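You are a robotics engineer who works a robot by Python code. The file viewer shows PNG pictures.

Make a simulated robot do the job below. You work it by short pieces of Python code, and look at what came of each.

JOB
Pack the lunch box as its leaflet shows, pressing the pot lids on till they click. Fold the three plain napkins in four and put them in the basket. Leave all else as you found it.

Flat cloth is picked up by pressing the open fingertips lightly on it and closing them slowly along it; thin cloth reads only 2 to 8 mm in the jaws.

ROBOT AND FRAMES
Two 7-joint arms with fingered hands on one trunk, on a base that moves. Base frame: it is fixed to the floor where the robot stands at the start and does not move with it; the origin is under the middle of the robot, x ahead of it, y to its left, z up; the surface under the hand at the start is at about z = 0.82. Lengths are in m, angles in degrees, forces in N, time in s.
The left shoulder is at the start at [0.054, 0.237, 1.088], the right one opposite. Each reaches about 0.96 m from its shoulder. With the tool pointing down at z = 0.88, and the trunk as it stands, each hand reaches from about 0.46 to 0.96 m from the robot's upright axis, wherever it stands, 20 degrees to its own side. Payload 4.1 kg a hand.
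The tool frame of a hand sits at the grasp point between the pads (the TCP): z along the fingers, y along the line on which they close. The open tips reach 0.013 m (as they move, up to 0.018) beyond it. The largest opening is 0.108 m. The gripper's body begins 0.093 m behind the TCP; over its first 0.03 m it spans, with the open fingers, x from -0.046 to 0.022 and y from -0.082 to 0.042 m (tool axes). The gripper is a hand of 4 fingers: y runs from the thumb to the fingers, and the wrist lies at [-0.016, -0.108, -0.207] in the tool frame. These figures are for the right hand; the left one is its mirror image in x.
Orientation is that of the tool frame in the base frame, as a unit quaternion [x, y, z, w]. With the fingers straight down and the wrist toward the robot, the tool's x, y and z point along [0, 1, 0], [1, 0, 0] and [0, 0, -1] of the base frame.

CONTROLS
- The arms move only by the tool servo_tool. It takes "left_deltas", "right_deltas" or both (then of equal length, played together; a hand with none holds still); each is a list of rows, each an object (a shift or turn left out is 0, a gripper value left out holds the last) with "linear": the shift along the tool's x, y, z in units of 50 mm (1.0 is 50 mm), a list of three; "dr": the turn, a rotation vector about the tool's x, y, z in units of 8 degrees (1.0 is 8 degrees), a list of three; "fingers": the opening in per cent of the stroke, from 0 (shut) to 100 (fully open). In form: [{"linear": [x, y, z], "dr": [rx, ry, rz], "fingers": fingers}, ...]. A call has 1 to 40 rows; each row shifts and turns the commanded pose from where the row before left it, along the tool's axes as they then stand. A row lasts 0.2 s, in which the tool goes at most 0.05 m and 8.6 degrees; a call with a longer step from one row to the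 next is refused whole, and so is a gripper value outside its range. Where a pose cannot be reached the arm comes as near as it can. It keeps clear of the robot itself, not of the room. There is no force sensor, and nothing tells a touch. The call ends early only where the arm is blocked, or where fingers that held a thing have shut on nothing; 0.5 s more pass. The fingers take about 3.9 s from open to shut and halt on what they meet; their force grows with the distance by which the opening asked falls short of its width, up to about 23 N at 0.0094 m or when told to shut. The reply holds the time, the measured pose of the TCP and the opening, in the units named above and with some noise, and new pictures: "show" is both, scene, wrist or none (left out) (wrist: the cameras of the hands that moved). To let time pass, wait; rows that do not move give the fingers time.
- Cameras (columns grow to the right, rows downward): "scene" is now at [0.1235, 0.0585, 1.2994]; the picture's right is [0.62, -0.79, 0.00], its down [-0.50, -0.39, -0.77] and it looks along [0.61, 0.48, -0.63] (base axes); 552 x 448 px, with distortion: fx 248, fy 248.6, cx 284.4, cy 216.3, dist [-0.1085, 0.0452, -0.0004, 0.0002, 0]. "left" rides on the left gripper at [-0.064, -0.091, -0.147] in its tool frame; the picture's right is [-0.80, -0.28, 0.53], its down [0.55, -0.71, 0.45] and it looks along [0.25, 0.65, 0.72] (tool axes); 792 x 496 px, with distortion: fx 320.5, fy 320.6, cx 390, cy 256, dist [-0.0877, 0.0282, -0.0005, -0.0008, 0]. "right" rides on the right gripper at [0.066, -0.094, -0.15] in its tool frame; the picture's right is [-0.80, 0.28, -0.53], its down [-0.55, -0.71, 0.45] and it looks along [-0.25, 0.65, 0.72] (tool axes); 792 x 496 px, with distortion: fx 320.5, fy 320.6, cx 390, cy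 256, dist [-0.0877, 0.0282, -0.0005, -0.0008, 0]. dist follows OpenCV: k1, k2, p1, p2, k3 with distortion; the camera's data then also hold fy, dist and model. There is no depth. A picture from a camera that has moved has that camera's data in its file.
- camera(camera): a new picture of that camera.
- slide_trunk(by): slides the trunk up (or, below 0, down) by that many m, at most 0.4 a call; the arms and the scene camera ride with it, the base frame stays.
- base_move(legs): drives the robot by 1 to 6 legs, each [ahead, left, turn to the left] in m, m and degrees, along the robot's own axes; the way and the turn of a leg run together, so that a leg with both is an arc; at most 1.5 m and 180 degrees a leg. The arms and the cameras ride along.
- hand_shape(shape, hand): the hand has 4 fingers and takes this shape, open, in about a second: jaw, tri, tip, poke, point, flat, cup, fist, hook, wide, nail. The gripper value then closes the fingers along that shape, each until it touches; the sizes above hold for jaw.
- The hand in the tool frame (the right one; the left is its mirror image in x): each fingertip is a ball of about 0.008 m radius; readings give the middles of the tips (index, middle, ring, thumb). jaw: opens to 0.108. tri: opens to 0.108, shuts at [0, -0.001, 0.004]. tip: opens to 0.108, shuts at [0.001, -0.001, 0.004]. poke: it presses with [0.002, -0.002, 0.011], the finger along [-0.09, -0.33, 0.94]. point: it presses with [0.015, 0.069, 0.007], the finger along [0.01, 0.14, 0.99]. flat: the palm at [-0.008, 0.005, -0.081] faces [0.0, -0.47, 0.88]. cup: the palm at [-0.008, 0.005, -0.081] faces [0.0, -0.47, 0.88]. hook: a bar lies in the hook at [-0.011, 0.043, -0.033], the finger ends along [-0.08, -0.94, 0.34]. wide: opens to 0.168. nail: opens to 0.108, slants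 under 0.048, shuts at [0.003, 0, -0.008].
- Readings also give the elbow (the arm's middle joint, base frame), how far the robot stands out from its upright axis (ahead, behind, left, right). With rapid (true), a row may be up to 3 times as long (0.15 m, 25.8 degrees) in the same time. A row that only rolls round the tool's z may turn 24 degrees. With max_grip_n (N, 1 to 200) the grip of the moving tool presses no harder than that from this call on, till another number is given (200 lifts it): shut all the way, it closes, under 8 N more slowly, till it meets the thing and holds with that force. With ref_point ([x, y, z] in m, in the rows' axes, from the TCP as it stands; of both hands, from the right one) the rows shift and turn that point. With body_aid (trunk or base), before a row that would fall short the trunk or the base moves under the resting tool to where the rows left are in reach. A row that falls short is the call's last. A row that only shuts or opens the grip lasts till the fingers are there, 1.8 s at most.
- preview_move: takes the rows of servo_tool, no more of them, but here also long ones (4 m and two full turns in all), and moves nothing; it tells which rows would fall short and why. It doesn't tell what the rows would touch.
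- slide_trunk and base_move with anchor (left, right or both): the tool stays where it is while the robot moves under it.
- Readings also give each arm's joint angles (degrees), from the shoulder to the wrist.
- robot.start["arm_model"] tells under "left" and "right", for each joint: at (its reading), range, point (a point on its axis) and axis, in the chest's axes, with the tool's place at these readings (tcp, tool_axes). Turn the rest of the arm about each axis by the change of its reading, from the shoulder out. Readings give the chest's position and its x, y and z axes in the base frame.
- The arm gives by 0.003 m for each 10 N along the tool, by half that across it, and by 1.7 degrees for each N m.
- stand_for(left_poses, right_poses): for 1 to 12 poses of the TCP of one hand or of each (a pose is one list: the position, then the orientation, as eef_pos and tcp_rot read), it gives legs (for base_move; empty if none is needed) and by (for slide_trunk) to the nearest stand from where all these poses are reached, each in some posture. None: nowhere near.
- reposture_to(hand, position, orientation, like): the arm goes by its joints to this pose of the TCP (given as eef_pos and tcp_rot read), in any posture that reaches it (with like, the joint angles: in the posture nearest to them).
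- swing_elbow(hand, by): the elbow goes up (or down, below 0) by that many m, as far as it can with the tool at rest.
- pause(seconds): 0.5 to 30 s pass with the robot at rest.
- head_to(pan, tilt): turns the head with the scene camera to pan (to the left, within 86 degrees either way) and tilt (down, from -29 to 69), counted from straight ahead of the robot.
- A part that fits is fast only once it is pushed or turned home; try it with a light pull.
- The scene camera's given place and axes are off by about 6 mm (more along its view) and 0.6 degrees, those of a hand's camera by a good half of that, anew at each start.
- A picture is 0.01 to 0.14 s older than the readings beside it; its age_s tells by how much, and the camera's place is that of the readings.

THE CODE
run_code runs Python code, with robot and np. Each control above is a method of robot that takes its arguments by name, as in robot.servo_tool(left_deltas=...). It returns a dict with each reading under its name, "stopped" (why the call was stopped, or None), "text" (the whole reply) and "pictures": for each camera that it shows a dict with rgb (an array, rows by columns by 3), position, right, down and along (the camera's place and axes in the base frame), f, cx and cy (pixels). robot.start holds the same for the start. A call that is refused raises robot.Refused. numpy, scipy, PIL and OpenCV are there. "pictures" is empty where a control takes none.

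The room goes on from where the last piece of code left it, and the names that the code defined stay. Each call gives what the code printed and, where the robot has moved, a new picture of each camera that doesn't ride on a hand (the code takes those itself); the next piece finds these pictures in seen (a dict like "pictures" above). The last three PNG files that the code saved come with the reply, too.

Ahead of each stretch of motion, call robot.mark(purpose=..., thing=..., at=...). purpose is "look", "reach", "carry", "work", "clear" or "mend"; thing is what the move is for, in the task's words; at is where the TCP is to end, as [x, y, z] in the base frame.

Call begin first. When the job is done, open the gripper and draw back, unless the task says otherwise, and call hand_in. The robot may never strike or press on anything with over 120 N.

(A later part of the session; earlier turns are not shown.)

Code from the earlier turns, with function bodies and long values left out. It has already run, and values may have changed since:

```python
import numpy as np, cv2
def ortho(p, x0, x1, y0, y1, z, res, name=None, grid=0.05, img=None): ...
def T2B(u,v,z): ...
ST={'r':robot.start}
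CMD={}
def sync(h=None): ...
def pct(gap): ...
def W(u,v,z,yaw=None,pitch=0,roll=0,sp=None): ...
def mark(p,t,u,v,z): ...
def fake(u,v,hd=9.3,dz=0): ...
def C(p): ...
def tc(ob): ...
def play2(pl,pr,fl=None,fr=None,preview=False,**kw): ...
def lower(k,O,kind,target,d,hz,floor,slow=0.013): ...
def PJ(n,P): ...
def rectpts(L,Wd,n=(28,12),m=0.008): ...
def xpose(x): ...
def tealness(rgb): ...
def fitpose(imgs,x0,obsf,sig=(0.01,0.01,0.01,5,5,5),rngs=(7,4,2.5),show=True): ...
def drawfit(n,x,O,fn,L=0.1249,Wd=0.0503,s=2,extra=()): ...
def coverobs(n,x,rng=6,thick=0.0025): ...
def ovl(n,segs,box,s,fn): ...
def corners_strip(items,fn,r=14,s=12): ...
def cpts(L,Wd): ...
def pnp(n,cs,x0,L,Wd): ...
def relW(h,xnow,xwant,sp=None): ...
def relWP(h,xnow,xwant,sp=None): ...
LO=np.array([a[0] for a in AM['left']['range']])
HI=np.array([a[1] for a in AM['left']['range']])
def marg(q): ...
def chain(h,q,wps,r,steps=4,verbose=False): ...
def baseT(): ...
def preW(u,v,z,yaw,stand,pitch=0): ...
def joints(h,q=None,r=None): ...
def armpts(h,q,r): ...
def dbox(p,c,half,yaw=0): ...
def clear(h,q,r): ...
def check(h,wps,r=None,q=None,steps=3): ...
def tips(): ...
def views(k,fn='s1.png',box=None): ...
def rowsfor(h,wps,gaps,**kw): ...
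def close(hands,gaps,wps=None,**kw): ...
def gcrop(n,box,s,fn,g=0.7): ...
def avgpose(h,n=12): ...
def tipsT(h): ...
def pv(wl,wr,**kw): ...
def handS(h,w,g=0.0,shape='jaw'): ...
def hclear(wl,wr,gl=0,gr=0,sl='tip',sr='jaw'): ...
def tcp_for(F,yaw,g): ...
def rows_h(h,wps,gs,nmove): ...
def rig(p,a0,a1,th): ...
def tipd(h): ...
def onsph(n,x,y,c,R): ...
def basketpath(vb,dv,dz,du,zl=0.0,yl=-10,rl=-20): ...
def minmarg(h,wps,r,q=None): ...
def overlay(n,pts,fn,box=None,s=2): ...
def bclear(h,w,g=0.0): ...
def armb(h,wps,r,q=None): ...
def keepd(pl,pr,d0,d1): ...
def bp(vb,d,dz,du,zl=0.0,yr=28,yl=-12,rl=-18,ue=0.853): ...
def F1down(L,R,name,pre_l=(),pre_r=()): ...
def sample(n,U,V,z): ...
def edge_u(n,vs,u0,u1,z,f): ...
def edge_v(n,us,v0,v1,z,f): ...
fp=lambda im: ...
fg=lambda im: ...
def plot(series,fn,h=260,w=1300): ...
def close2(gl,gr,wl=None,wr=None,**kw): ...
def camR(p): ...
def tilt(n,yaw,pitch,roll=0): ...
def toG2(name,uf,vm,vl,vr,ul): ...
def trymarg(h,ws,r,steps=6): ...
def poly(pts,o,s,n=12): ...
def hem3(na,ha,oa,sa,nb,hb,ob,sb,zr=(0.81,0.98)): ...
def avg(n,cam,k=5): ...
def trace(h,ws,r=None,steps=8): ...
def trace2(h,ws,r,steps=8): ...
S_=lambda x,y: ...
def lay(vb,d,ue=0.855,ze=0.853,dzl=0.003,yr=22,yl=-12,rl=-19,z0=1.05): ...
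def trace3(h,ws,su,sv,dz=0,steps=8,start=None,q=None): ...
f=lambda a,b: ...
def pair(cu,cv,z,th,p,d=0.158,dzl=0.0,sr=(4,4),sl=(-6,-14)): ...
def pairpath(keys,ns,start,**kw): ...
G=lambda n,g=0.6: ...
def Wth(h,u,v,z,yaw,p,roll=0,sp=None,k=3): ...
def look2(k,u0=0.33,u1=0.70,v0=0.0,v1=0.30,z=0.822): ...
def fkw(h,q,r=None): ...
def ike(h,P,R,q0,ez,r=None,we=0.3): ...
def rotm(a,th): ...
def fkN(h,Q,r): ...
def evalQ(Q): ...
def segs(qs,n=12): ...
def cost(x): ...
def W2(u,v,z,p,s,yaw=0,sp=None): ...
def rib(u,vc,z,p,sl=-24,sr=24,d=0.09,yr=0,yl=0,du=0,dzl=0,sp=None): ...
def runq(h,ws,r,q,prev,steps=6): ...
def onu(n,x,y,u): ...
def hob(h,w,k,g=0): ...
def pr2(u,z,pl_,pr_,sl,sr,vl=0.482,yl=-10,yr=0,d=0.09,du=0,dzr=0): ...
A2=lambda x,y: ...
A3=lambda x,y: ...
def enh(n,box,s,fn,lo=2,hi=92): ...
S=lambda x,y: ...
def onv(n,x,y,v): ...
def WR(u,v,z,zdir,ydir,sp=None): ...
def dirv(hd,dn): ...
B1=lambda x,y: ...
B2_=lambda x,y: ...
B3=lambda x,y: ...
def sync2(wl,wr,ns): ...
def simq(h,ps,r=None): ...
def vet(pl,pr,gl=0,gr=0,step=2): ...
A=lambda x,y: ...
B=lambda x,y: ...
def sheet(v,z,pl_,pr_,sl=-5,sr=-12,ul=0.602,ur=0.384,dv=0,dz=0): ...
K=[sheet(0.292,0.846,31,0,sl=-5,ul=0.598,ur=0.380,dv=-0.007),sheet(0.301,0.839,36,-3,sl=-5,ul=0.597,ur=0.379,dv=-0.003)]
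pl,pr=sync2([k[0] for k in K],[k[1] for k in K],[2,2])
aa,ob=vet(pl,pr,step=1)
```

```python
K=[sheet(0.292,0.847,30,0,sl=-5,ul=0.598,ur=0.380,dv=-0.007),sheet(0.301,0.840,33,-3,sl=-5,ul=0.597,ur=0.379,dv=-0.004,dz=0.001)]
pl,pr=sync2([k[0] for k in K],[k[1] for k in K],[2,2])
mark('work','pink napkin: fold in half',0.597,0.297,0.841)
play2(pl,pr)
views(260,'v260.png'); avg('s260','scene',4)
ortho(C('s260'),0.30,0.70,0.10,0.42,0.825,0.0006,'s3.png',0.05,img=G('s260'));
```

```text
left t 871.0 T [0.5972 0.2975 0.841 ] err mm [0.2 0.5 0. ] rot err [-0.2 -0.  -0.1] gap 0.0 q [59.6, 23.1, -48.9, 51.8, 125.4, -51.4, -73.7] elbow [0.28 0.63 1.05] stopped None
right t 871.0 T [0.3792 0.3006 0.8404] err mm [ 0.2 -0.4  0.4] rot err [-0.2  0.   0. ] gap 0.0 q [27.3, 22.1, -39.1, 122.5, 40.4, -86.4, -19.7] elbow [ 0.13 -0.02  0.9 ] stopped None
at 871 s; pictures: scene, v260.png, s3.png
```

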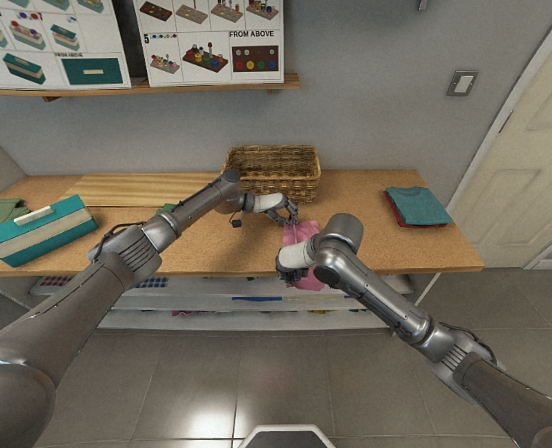

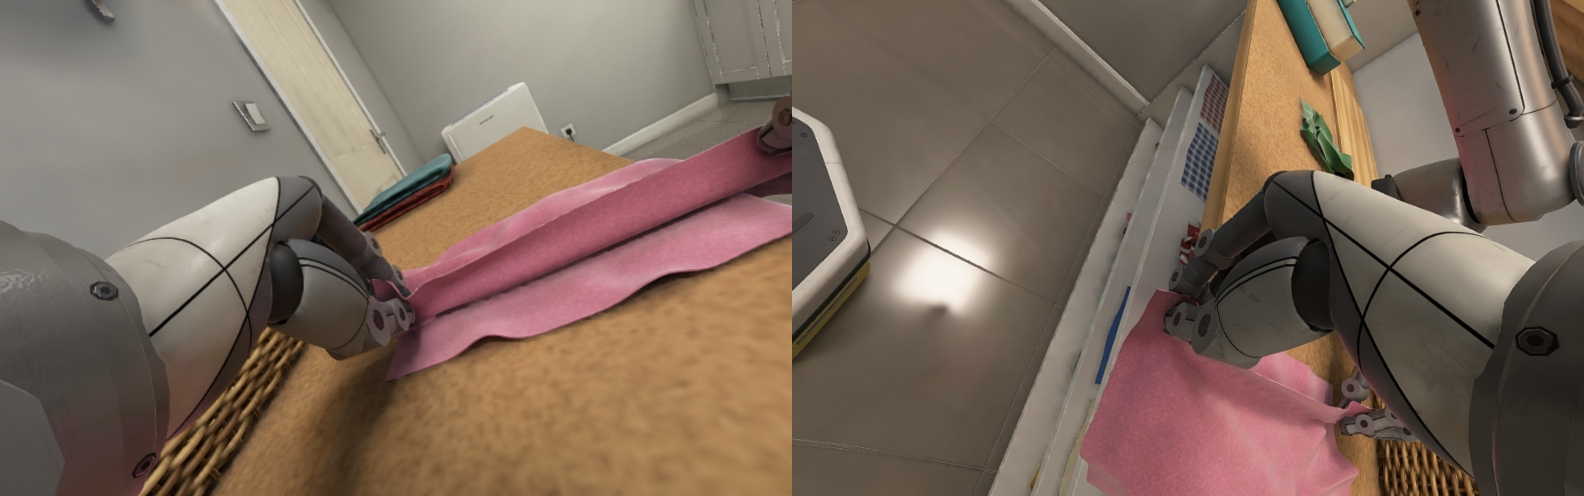

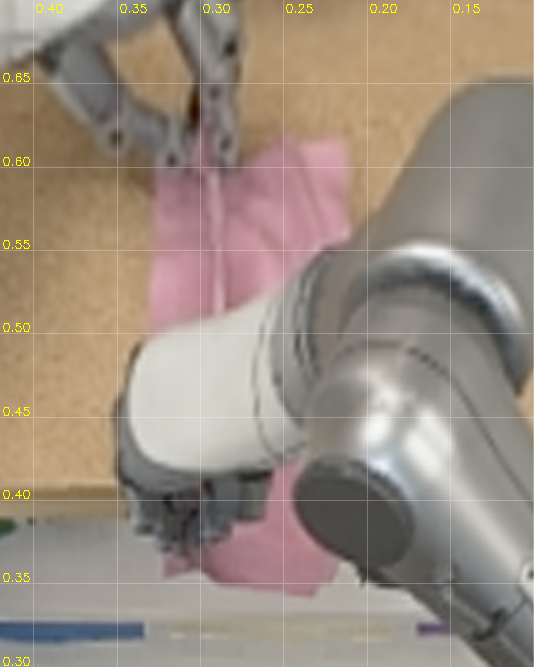

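```python
K=[sheet(0.312,0.843,27,-3,ul=0.597,ur=0.379,dv=-0.004,dz=0.001),sheet(0.328,0.845,18,-3,ul=0.598,ur=0.378,dv=-0.004,dz=0.001),sheet(0.342,0.852,14,-3,ul=0.599,ur=0.376,dv=-0.002,dz=0.001),sheet(0.35,0.895,16,2,ul=0.60,ur=0.37)]
pl,pr=sync2([k[0] for k in K],[k[1] for k in K],[3,4,2,2])
gs=[0.006,0.014,0.022,0.029,0.036,0.043,0.05,0.052,0.052,0.052,0.052]
for h,pp in (('left',pl),('right',pr)):
    print(h,[round(float((np.array(handS(h,w,g)[0])[:,2]-np.array(handS(h,w,g)[1])).min()),3) for w,g in zip(pp,gs)])
vet(pl,pr,0.05,0.05)
```

```text
left [0.824, 0.823, 0.822, 0.822, 0.822, 0.822, 0.823, 0.826, 0.832, 0.846, 0.873]
right [0.826, 0.827, 0.827, 0.828, 0.828, 0.828, 0.829, 0.831, 0.835, 0.852, 0.881]
marg 40 19 err 0.0 0.0 arm-arm 0.114 {'table': -0.005, 'basket': 0.042} d 0.218 0.23 qL [ 69.  33. -63.  64. 118. -51. -52.] qR [ 31.  17. -39. 125.  40. -89. -14.]
at 871 s; pictures: none, as the robot has not moved
```

```python
K=[sheet(0.312,0.843,27,-3,ul=0.597,ur=0.379,dv=-0.004,dz=0.004),sheet(0.328,0.845,18,-3,ul=0.598,ur=0.378,dv=-0.004,dz=0.004),sheet(0.342,0.852,14,-3,ul=0.599,ur=0.376,dv=-0.002,dz=0.002),sheet(0.35,0.895,16,2,ul=0.60,ur=0.37)]
pl,pr=sync2([k[0] for k in K],[k[1] for k in K],[3,4,2,2])
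mark('clear','pink napkin',0.60,0.35,0.895)
play2(pl,pr,[pct(g) for g in gs],[pct(g) for g in gs])
views(261,'v261.png'); avg('s261','scene',4)
ortho(C('s261'),0.30,0.70,0.10,0.42,0.825,0.0006,'s3.png',0.05,img=G('s261'));
```

```text
left t 873.9 T [0.6008 0.3511 0.8949] err mm [ 0.8  1.1 -0.1] rot err [ 0.1  0.2 -0. ] gap 0.0482 q [69.5, 33.3, -62.9, 64.3, 118.0, -51.1, -51.3] elbow [0.3  0.68 1.13] stopped None
right t 873.9 T [0.3705 0.3501 0.8951] err mm [0.5 0.1 0.1] rot err [ 0.  -0.  -0.1] gap 0.0522 q [31.1, 17.4, -38.9, 125.7, 40.2, -89.1, -13.7] elbow [0.15 0.02 0.9 ] stopped None
at 874 s; pictures: scene, v261.png, s3.png
```

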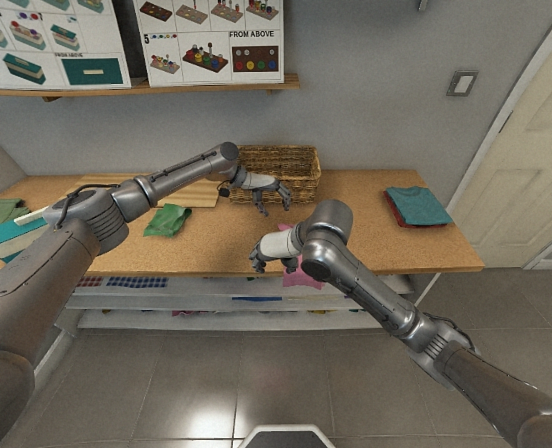

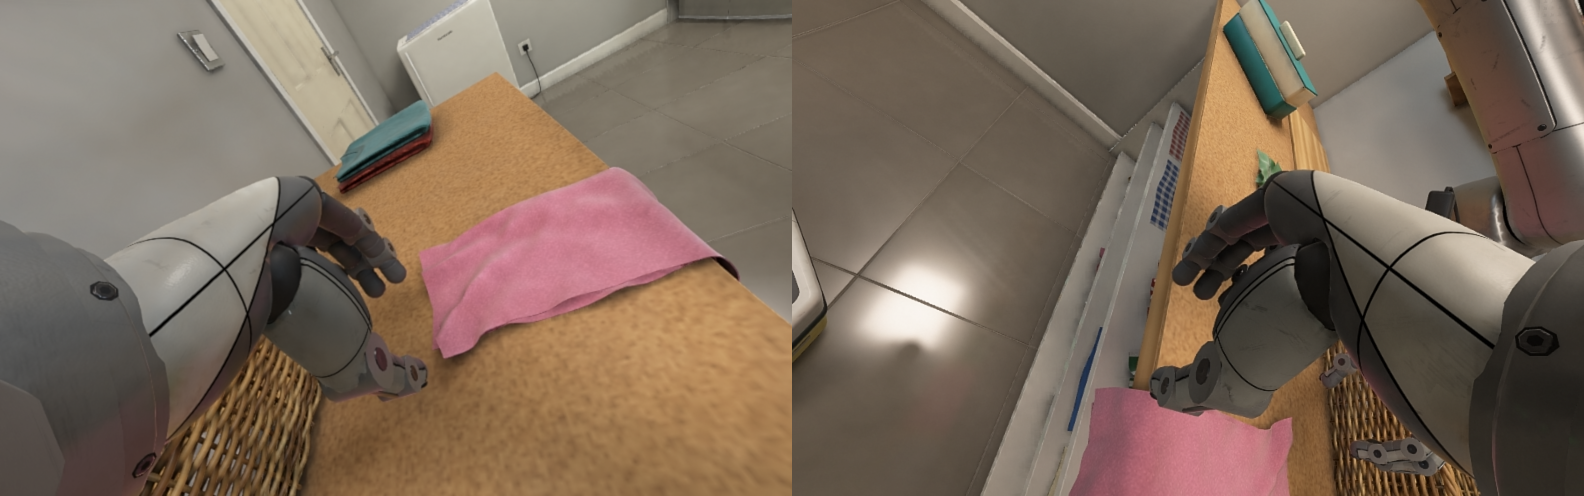

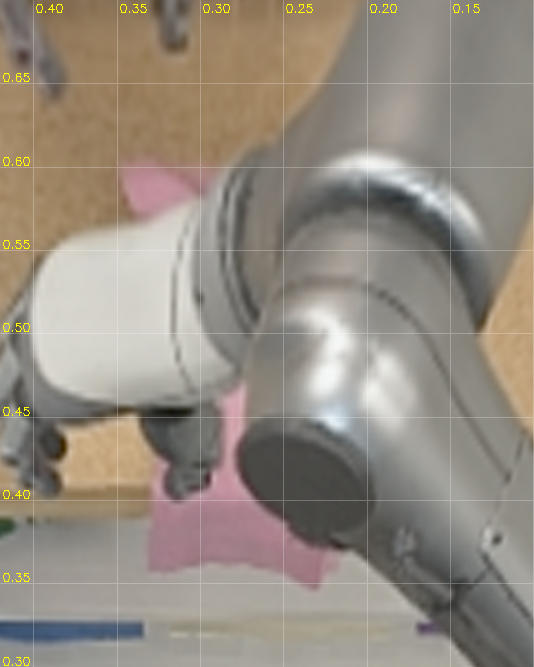

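```python
avg('a261','left',4); avg('b261','right',4)
ortho(C('a261'),0.32,0.66,0.15,0.39,0.824,0.0004,'s1.png',0.05,img=G('a261'));
gcrop('b261',(260,350,540,496),4,'s2.png',0.7)
gcrop('a261',(400,140,792,380),3,'s3.png',0.7)
```

```text
at 874 s; pictures: s1.png, s2.png, s3.png
```

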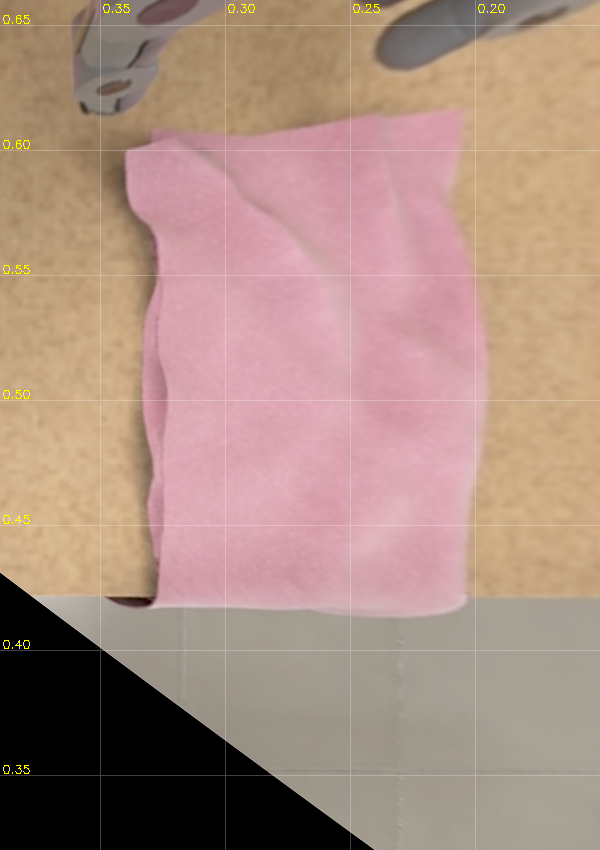

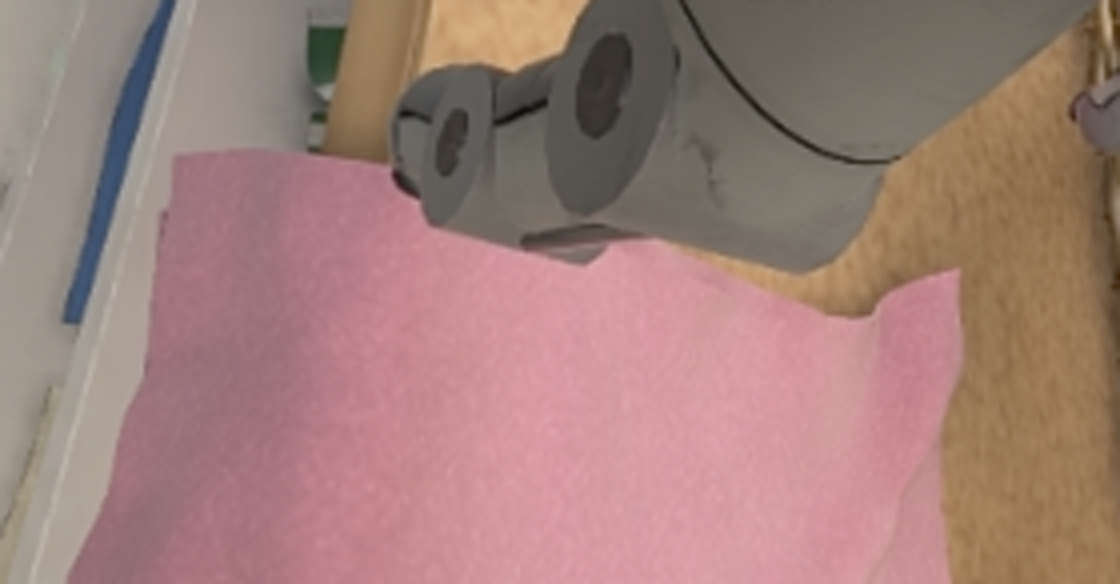

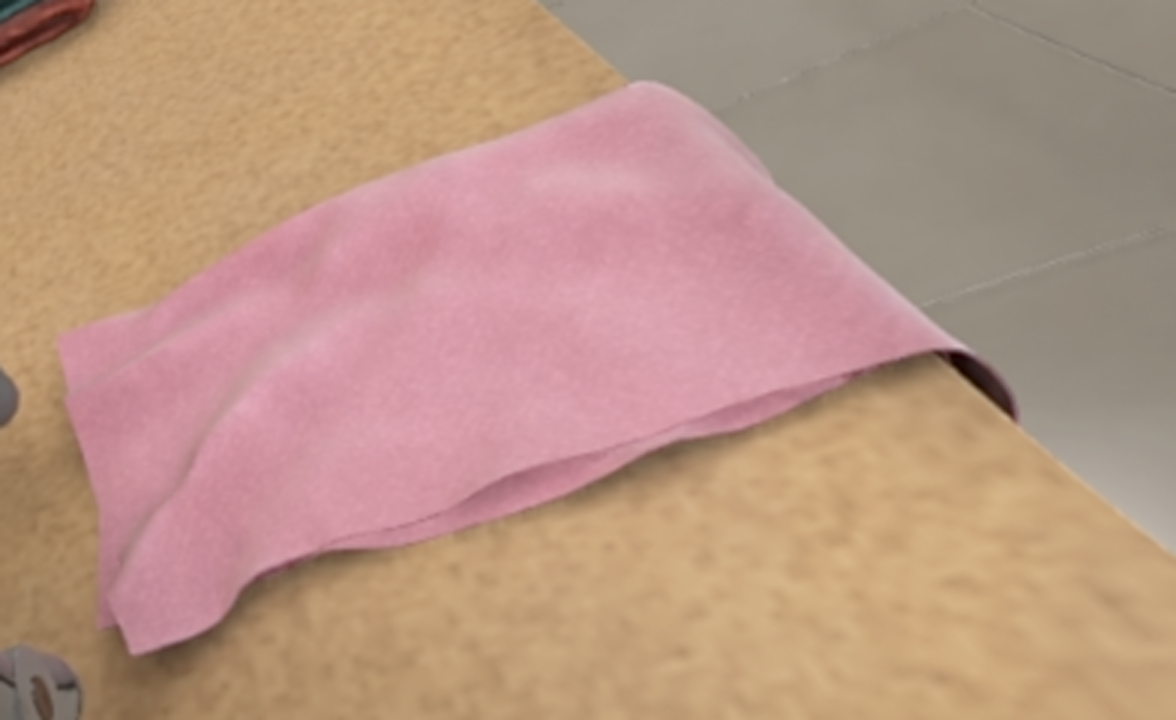

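```python
gcrop('s261',(265,250,345,305),14,'s1.png',0.8)
X=tc([('b261',260+175/4,350+155/4),('s261',282.3,286.3)])
print(PJ('a261',X))
```

```text
[0.4011 0.3326 0.7569] [array([-1.4,  0.1]), array([-0.1, -0.4])]
[[745.91971151 315.04917317]]
at 874 s; pictures: s1.png
```

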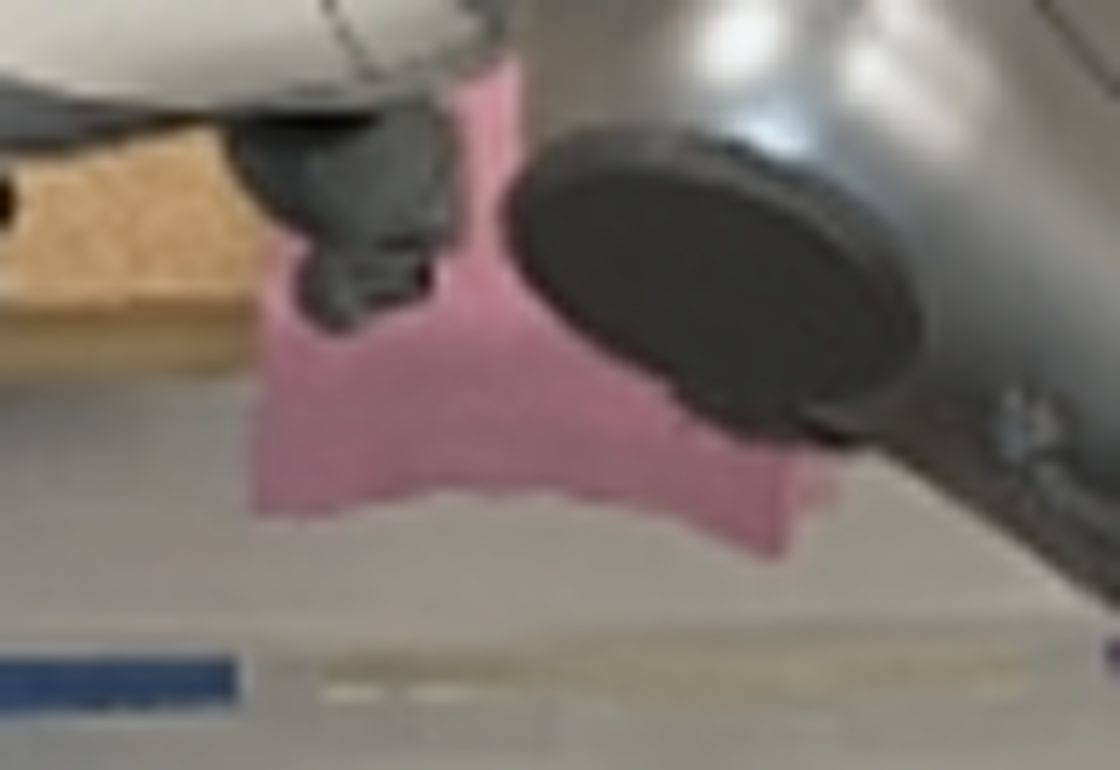

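```python
print(LO,HI,baseT())
qL=np.array(ST['r']['left_joint angles']);qR=np.array(ST['r']['right_joint angles'])
for su in (-0.147,-0.22,-0.28):
  for dz in (0.125,0.0):
    r=fake(su,0.29,dz=dz)
    du=su+0.147
    pl0=(CMD['left'][0]+T2B(du,-0.042,dz-0.125),CMD['left'][1]); pr0=(CMD['right'][0]+T2B(du,-0.042,dz-0.125),CMD['right'][1])
    wl=[W(0.40,0.40,0.90,-55,55),W(0.36,0.35,0.80,-40,95),W(0.415,0.31,0.79,-40,95),W(0.36,0.31,0.80,-35,90)]
    wr=[W(0.33,0.22,0.90,55,50),W(0.36,0.18,0.80,35,95),W(0.415,0.225,0.79,35,95),W(0.36,0.225,0.80,30,90)]
    a,_=runq('left',wl,r,qL,pl0); b,_=runq('right',wr,r,qR,pr0)
    print(su,dz)
    print('  L',[(x[0],x[1]) for x in a],a[2][2:6]); print('  R',[(x[0],x[1]) for x in b],b[2][2:6])
```

```text
[ -66.  -23. -147.    2. -164. -115. -172.] [170. 147. 147. 144. 164. 115. 172.] (np.float64(-0.14704319442414118), np.float64(0.3322296629946583), 0.1999999999999993)
-0.147 0.125
  L [(20, 0.0), (23, 0.0), (38, 0.0), (40, 0.0)] ([23, 23, -75, 72, 50, 77, -20], [0.09, 0.64, 0.88], 'tb', 0.098)
  R [(9, 0.0), (13, 0.0), (12, 0.0), (8, 0.0)] ([2, -11, 19, 74, 132, -75, -132], [-0.04, 0.11, 0.83], 'tb', 0.105)
-0.147 0.0
  L [(8, 0.0), (8, 0.0), (33, 0.0), (26, 0.0)] ([32, 38, -80, 103, 67, 69, -37], [0.13, 0.72, 0.82], 'tb', 0.098)
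  R [(0, 0.0), (4, 0.0), (39, 0.0), (34, 0.0)] ([2, 17, -37, 97, 17, 44, -4], [-0.04, -0.04, 0.71], 'tb', 0.105)
-0.22 0.125
  L [(34, 0.0), (20, 0.0), (18, 0.0), (16, 0.0)] ([18, -5, 13, 51, 141, -76, -140], [-0.01, 0.5, 0.85], 'tb', 0.098)
  R [(16, 0.0), (14, 0.0), (13, 0.0), (8, 0.0)] ([15, -9, 26, 59, 130, -77, -134], [-0.03, 0.1, 0.85], 'tb', 0.105)
-0.22 0.0
  L [(21, 0.0), (20, 0.0), (44, 0.0), (37, 0.0)] ([31, 31, -68, 89, 60, 62, -25], [0.06, 0.68, 0.8], 'tb', 0.098)
  R [(8, 0.0), (10, 0.0), (9, 0.0), (5, 0.0)] ([8, -14, 19, 91, 122, -59, -115], [-0.07, 0.14, 0.72], 'tb', 0.105)
-0.28 0.125
  L [(38, 0.0), (21, 0.0), (18, 0.01), (0, 0.0)] ([40, -5, 61, 21, 101, -93, -144], [0.05, 0.49, 0.92], 'tb', 0.098)
  R [(19, 0.0), (16, 0.0), (16, 0.0), (9, 0.0)] ([30, -5, 35, 36, 128, -83, -141], [0.0, 0.08, 0.88], 'tb', 0.105)
-0.28 0.0
  L [(33, 0.0), (20, 0.0), (17, 0.0), (17, 0.0)] ([19, -6, 11, 74, 135, -57, -125], [-0.06, 0.49, 0.73], 'tb', 0.098)
  R [(16, 0.0), (11, 0.0), (10, 0.0), (6, 0.0)] ([18, -13, 24, 79, 121, -61, -118], [-0.07, 0.13, 0.73], 'tb', 0.105)
at 874 s; pictures: none, as the robot has not moved
```

```python
r=ST['r']
for mid in [((0.36,0.20,0.93,45,15),(0.35,0.17,0.88,35,55)),((0.36,0.20,0.93,30,10),(0.36,0.18,0.88,25,55)),((0.36,0.18,0.93,40,20),(0.34,0.14,0.86,45,60)),((0.38,0.18,0.93,20,20),(0.36,0.15,0.88,10,60))]:
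    wr=[W(*mid[0]),W(*mid[1]),W(0.36,0.18,0.80,35,95),W(0.415,0.225,0.79,35,95),W(0.36,0.225,0.80,30,90)]
    print(mid); [print('   ',x) for x in trace('right',wr)]
for mid in [((0.50,0.42,0.93,-50,25),(0.38,0.40,0.89,-40,60)),((0.48,0.42,0.93,-40,20),(0.37,0.38,0.89,-30,55))]:
    wl=[W(*mid[0]),W(*mid[1]),W(0.36,0.35,0.80,-40,95),W(0.415,0.31,0.79,-40,95),W(0.36,0.31,0.80,-35,90)]
    print(mid); [print('   ',x) for x in trace('left',wl)]
```

```text
((0.36, 0.2, 0.93, 45, 15), (0.35, 0.17, 0.88, 35, 55))
    (3, 0.0, [13, 22, -17, 141, 37, -88, 3])
    (2, 0.0, [-17, 21, -13, 134, 54, -24, -34])
    (14, 0.0, [5, 33, -57, 84, 36, 73, -13])
    (42, 0.0, [12, 26, -58, 74, 38, 73, -12])
    (44, 0.0, [1, 29, -55, 92, 38, 62, -23])
((0.36, 0.2, 0.93, 30, 10), (0.36, 0.18, 0.88, 25, 55))
    (3, 0.0, [15, 17, -23, 141, 19, -98, 15])
    (2, 0.0, [-18, 15, -22, 131, 16, -17, -8])
    (18, 0.0, [-2, 25, -42, 81, 20, 68, -1])
    (41, 0.0, [6, 18, -44, 71, 21, 69, -2])
    (42, 0.0, [-6, 19, -40, 88, 19, 57, -8])
((0.36, 0.18, 0.93, 40, 20), (0.34, 0.14, 0.86, 45, 60))
    (1, 0.0, [8, 21, -14, 143, 33, -82, 2])
    (2, 0.0, [-16, 19, 4, 125, 100, -42, -69])
    (16, 0.0, [-7, -7, 22, 85, 135, -77, -122])
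    (14, 0.0, [2, -9, 22, 75, 132, -77, -127])
    (10, 0.0, [-12, -13, 17, 93, 129, -69, -125])
((0.38, 0.18, 0.93, 20, 20), (0.36, 0.15, 0.88, 10, 60))
    (4, 0.0, [8, 13, -21, 140, 6, -86, 13])
    (3, 0.0, [-23, 1, -19, 125, -7, -6, 2])
    (23, 0.0, [-5, 17, -31, 78, 5, 68, 9])
    (35, 0.0, [3, 12, -32, 67, 7, 68, 7])
    (34, 0.0, [-9, 11, -30, 84, 3, 56, 3])
((0.5, 0.42, 0.93, -50, 25), (0.38, 0.4, 0.89, -40, 60))
    (28, 0.0, [42, 53, -55, 116, 40, -32, 27])
    (22, 0.0, [-5, 26, -35, 120, 1, -3, 17])
    (28, 0.0, [-1, 10, -41, 75, 6, 64, 2])
    (27, 0.0, [9, 4, -41, 62, 9, 67, 1])
    (28, 0.0, [-4, 5, -40, 79, 5, 54, -4])
((0.48, 0.42, 0.93, -40, 20), (0.37, 0.38, 0.89, -30, 55))
    (22, 0.0, [40, 51, -55, 122, 28, -47, 43])
    (19, 0.0, [-8, 18, -36, 120, -31, -14, 40])
    (23, 0.0, [-4, 0, -25, 70, -14, 67, 15])
    (19, 0.0, [6, -4, -25, 57, -11, 69, 12])
    (18, 0.0, [-8, -5, -26, 74, -17, 58, 10])
at 874 s; pictures: none, as the robot has not moved
```

```python
sync()
wr=[W(0.345,0.26,0.885,62,10),W(0.335,0.19,0.855,32,33),W(0.335,0.175,0.82,24,68),W(0.35,0.185,0.795,32,95)]
wl=[W(0.53,0.39,0.915,-62,22),W(0.42,0.41,0.90,-48,42),W(0.345,0.385,0.85,-42,70),W(0.35,0.355,0.795,-38,95)]
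pl,pr=sync2(wl,wr,[4,6,6,5])
vet(pl,pr,0.09,0.09,step=1)
QL,_=simq('left',pl);QR,_=simq('right',pr)
for a,b in list(zip(QL,QR))[::2]: print(a.round(),b.round())
g=list(np.linspace(pct(0.052),pct(0.10),len(pl)))
play2(pl,pr,g,g,preview=True);
```

```text
marg 20 5 err 0.0 0.0 arm-arm 0.124 {'table': 0.04, 'basket': 0.053} d 0.17 0.24 qL [ -0.  14. -46.  77.  14.  65.  -5.] qR [ -1.  27. -48.  84.  27.  70. -10.]
[ 68.  40. -66.  77. 115. -42. -43.] [ 27.  19. -36. 128.  41. -89. -12.]
[ 67.  51. -75.  98.  95. -22. -16.] [ 20.  22. -28. 133.  43. -87.  -8.]
[ 49.  53. -62. 110.  58. -24.  10.] [ 11.  22. -23. 136.  40. -82.  -7.]
[ 33.  50. -51. 118.  40. -26.  17.] [  1.  19. -20. 139.  32. -72.  -9.]
[ 19.  45. -42. 123.  27. -25.  19.] [ -9.  14. -18. 139.  25. -60. -11.]
[  7.  39. -38. 124.  19. -18.  16.] [-17.  11. -17. 137.  25. -44. -17.]
[ -2.  33. -37. 122.  14.  -5.  10.] [-22.  15. -19. 131.  33. -21. -25.]
[ -8.  28. -38. 117.  12.  10.   4.] [-21.  23. -27. 123.  38.   6. -28.]
[ -8.  24. -41. 107.  13.  27.  -0.] [-16.  29. -36. 112.  35.  30. -23.]
[ -6.  19. -43.  94.  13.  45.  -3.] [ -9.  30. -43.  99.  31.  51. -16.]
[ -0.  14. -46.  77.  14.  65.  -5.] [ -1.  27. -48.  84.  27.  70. -10.]
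['every row is in reach', 'left fingertips at the last pose, as now bent (base frame): [[0.284, 0.398, 0.828], [0.294, 0.414, 0.828], [0.299, 0.432, 0.828], [0.294, 0.406, 0.762]]']
at 874 s; pictures: scene
```

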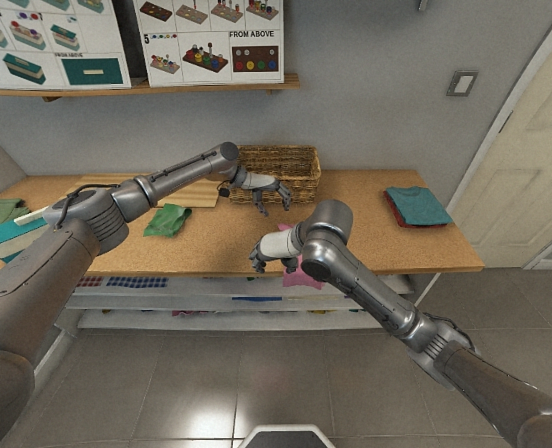

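```python
mark('reach','pink napkin: hanging end',0.35,0.355,0.795)
play2(pl,pr,g,g)
views(262,'v262.png'); avg('s262','scene',4)
gcrop('s262',(240,220,380,330),8,'s1.png',0.8)
print(tipsT('left'),tipsT('right'))
```

```text
left t 878.5 T [0.3493 0.354  0.7943] err mm [-0.7 -1.  -0.7] rot err [-0.1 -0.2 -0.1] gap 0.1004 q [-2.2, 10.0, -40.9, 75.3, 6.8, 65.1, -0.2] elbow [-0.07  0.62  0.82] stopped None
right t 878.5 T [0.3497 0.1839 0.7952] err mm [-0.3 -1.1  0.2] rot err [-0.2 -0.1  0.3] gap 0.1002 q [0.1, 29.0, -50.6, 83.9, 29.7, 70.6, -11.5] elbow [-0.06 -0.07  0.86] stopped None
[[0.3422 0.348  0.8527]
 [0.354  0.3617 0.8512]
 [0.3618 0.3783 0.8525]
 [0.3603 0.3545 0.738 ]] [[0.3442 0.1914 0.853 ]
 [0.3539 0.1753 0.8531]
 [0.3615 0.1575 0.8538]
 [0.3602 0.1815 0.7391]]
at 878 s; pictures: scene, v262.png, s1.png
```

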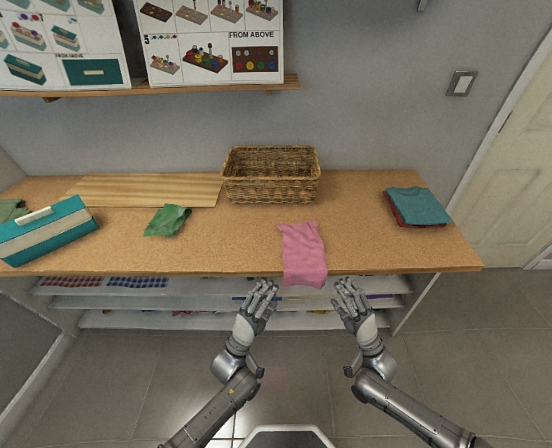

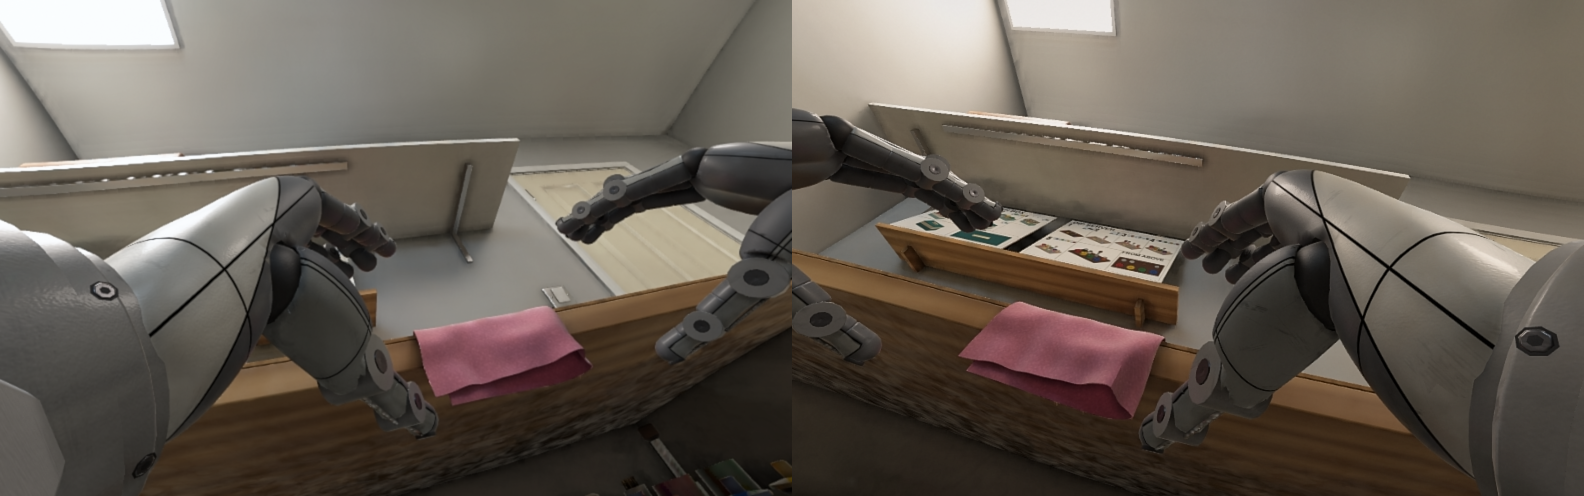

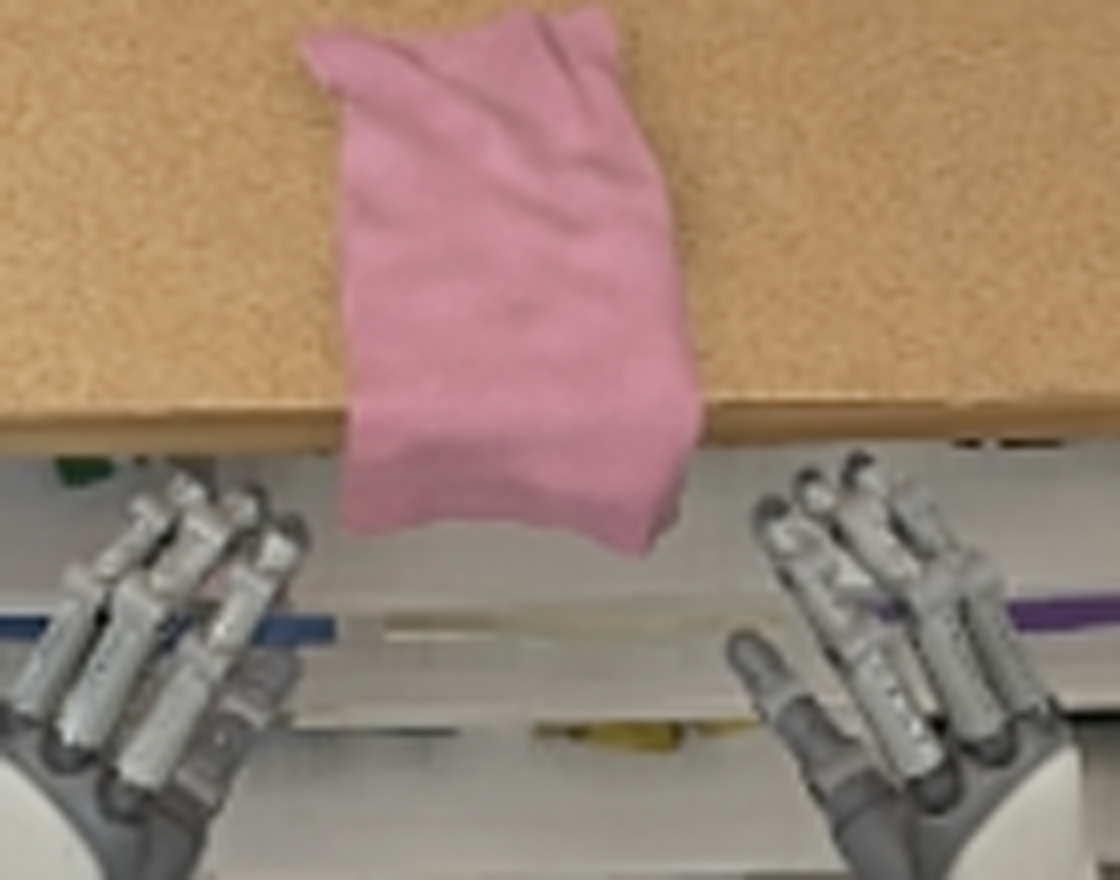

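```python
avg('a262','left',4); avg('b262','right',4)
gcrop('a262',(395,290,615,420),6,'s1.png',0.65)
gcrop('b262',(155,290,385,430),6,'s2.png',0.65)
```

```text
at 878 s; pictures: s1.png, s2.png
```

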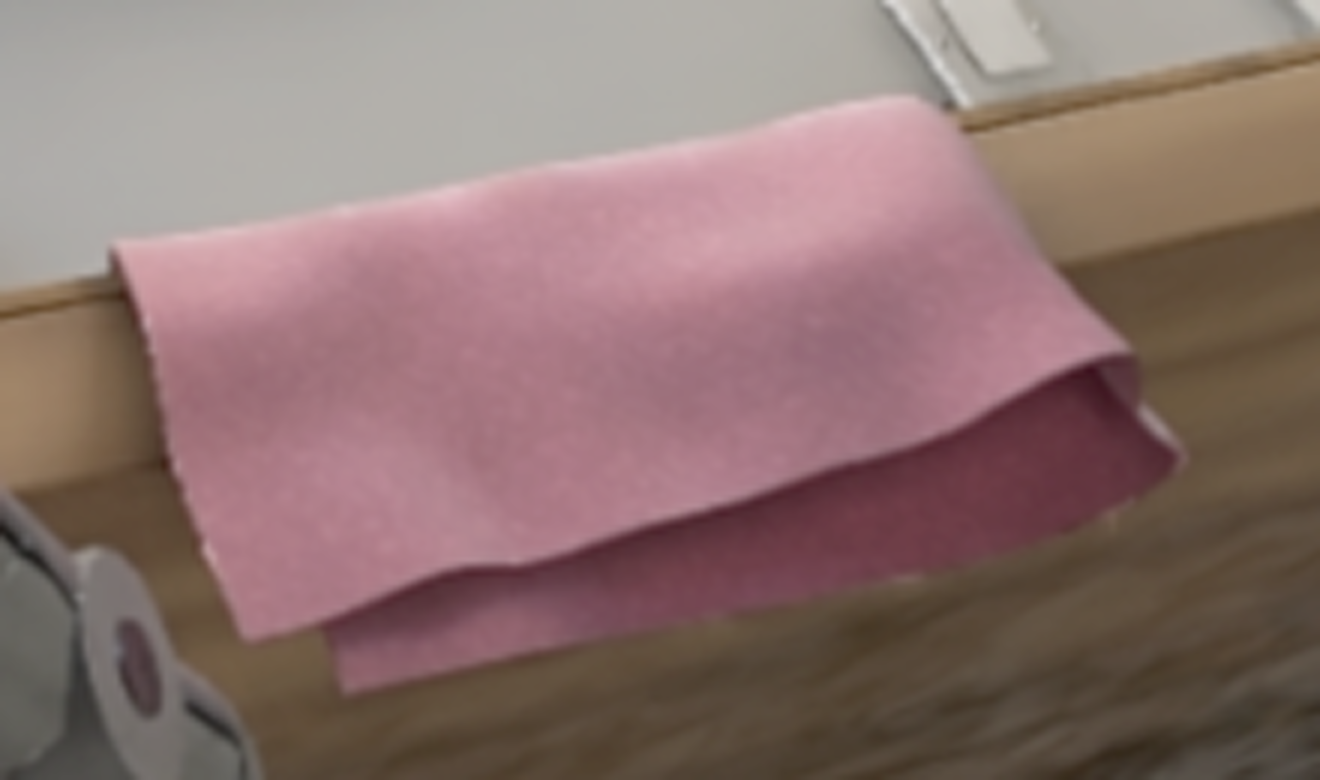

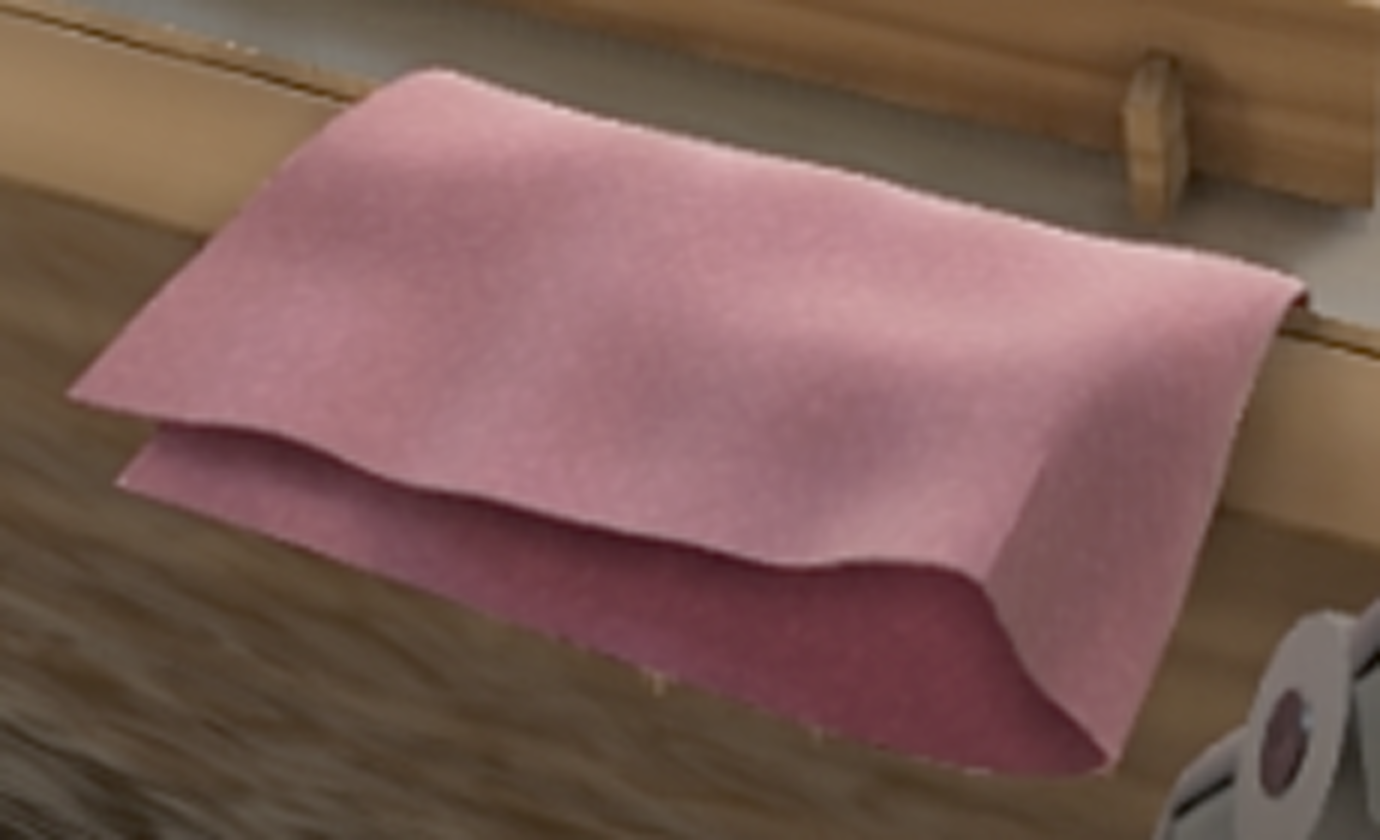

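```python
A=lambda x,y:('a262',395+x/6,290+y/6); B=lambda x,y:('b262',155+x/6,290+y/6)
for n,a,b in [('top corner',(250,640),(68,396)),('bottom corner',(345,694),(118,486)),('fold corner',(1185,458),(1112,765)),('bulge',(1135,352),(985,582))]:
    print(n,end=' '); tc([A(*a),B(*b)])
for p in [(400,590),(660,680),(900,755),(1020,775)]:
    print([onu(C('b262'),*B(*p)[1:],u).round(3) for u in (0.405,0.412)])
```

```text
top corner [0.3967 0.3298 0.7595] [array([0.4, 1.3]), array([ 0.6, -1.2])]
bottom corner [0.4012 0.3204 0.7533] [array([0.4, 1.3]), array([ 0.6, -1.2])]
fold corner [0.4046 0.2044 0.7567] [array([0.8, 1.6]), array([ 0.5, -2.1])]
bulge [0.385  0.2187 0.7636] [array([0.5, 1.1]), array([ 0.4, -1.4])]
[array([0.405, 0.284, 0.754]), array([0.412, 0.288, 0.756])]
[array([0.405, 0.253, 0.753]), array([0.412, 0.256, 0.755])]
[array([0.405, 0.226, 0.753]), array([0.412, 0.228, 0.755])]
[array([0.405, 0.214, 0.754]), array([0.412, 0.216, 0.756])]
at 878 s; pictures: none, as the robot has not moved
```

```python
sync()
def cl(u,z,p=95,vl=0.303,vr=0.224,yl=-38,yr=32): return W(u,vl,z,yl,p),W(u,vr,z,yr,p)
K=[cl(0.385,0.792,vl=0.32,vr=0.207),cl(0.410,0.793),cl(0.404,0.802),cl(0.391,0.806),cl(0.377,0.810)]
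pl,pr=sync2([k[0] for k in K],[k[1] for k in K],[2,3,2,2,3])
gs=[0.1]*5+[0.096,0.09,0.083,0.075,0.068,0.061,0.055]
print([hclear(a,b,g_,g_,'jaw','jaw')[0] for a,b,g_ in zip(pl,pr,gs)])
print([min(hob('left',a,'table',g_),hob('right',b,'table',g_)) for a,b,g_ in zip(pl,pr,gs)])
vet(pl,pr,0.09,0.09)
mark('reach','pink napkin: hanging end',0.377,0.303,0.81)
play2(pl,pr,[pct(x) for x in gs],[pct(x) for x in gs])
views(263,'v263.png'); print(tipsT('left'),tipsT('right'))
```

```text
[0.106, 0.082, 0.066, 0.053, 0.048, 0.047, 0.047, 0.047, 0.047, 0.046, 0.046, 0.046]
[0.036, 0.027, 0.024, 0.024, 0.025, 0.027, 0.025, 0.022, 0.021, 0.021, 0.023, 0.026]
marg 26 45 err 0.0 0.0 arm-arm 0.047 {'table': 0.019} d 0.079 0.137 qL [  2.   5. -41.  73.   7.  61.  -2.] qR [  3.  25. -50.  84.  30.  66. -14.]
left t 881.4 T [0.377  0.3034 0.8103] err mm [-0.   0.4  0.3] rot err [ 0.  -0.  -0.2] gap 0.0578 q [1.5, 4.8, -41.2, 73.3, 6.5, 60.9, -2.2] elbow [-0.04  0.58  0.82] stopped None
right t 881.4 T [0.3775 0.2242 0.8094] err mm [ 0.5  0.2 -0.6] rot err [ 0.2  0.1 -0.2] gap 0.0561 q [3.0, 25.0, -50.5, 84.4, 31.0, 65.9, -14.3] elbow [-0.04 -0.05  0.85] stopped None
[[0.3722 0.2947 0.8468]
 [0.3838 0.3098 0.8453]
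 [0.3908 0.3264 0.8456]
 [0.3846 0.3031 0.7734]] [[0.3732 0.2321 0.8434]
 [0.3828 0.2163 0.8462]
 [0.3888 0.1995 0.8436]
 [0.3847 0.2253 0.7747]]
at 882 s; pictures: scene, v263.png
```

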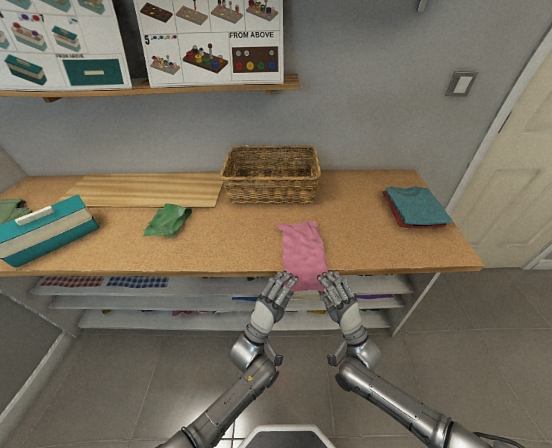

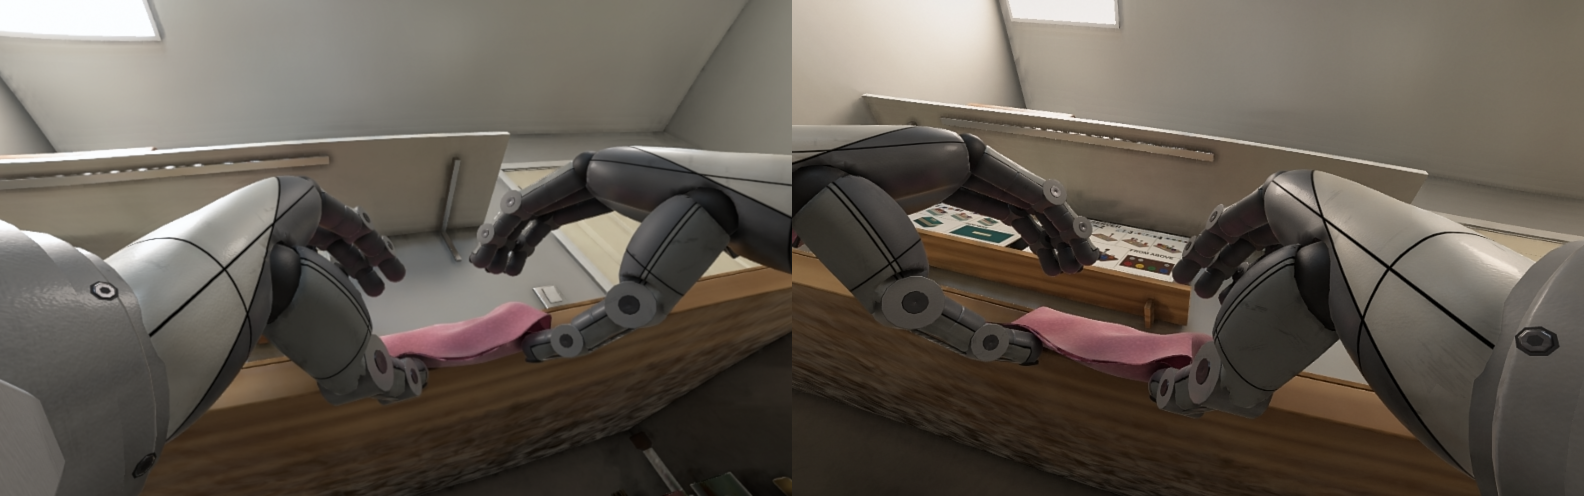

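```python
avg('a263','left',4); avg('b263','right',4); avg('s263','scene',4)
gcrop('a263',(360,285,600,405),6,'s1.png',0.6)
gcrop('b263',(180,290,440,415),6,'s2.png',0.6)
gcrop('s263',(260,250,360,315),12,'s3.png',0.8)
```

```text
at 882 s; pictures: s1.png, s2.png, s3.png
```

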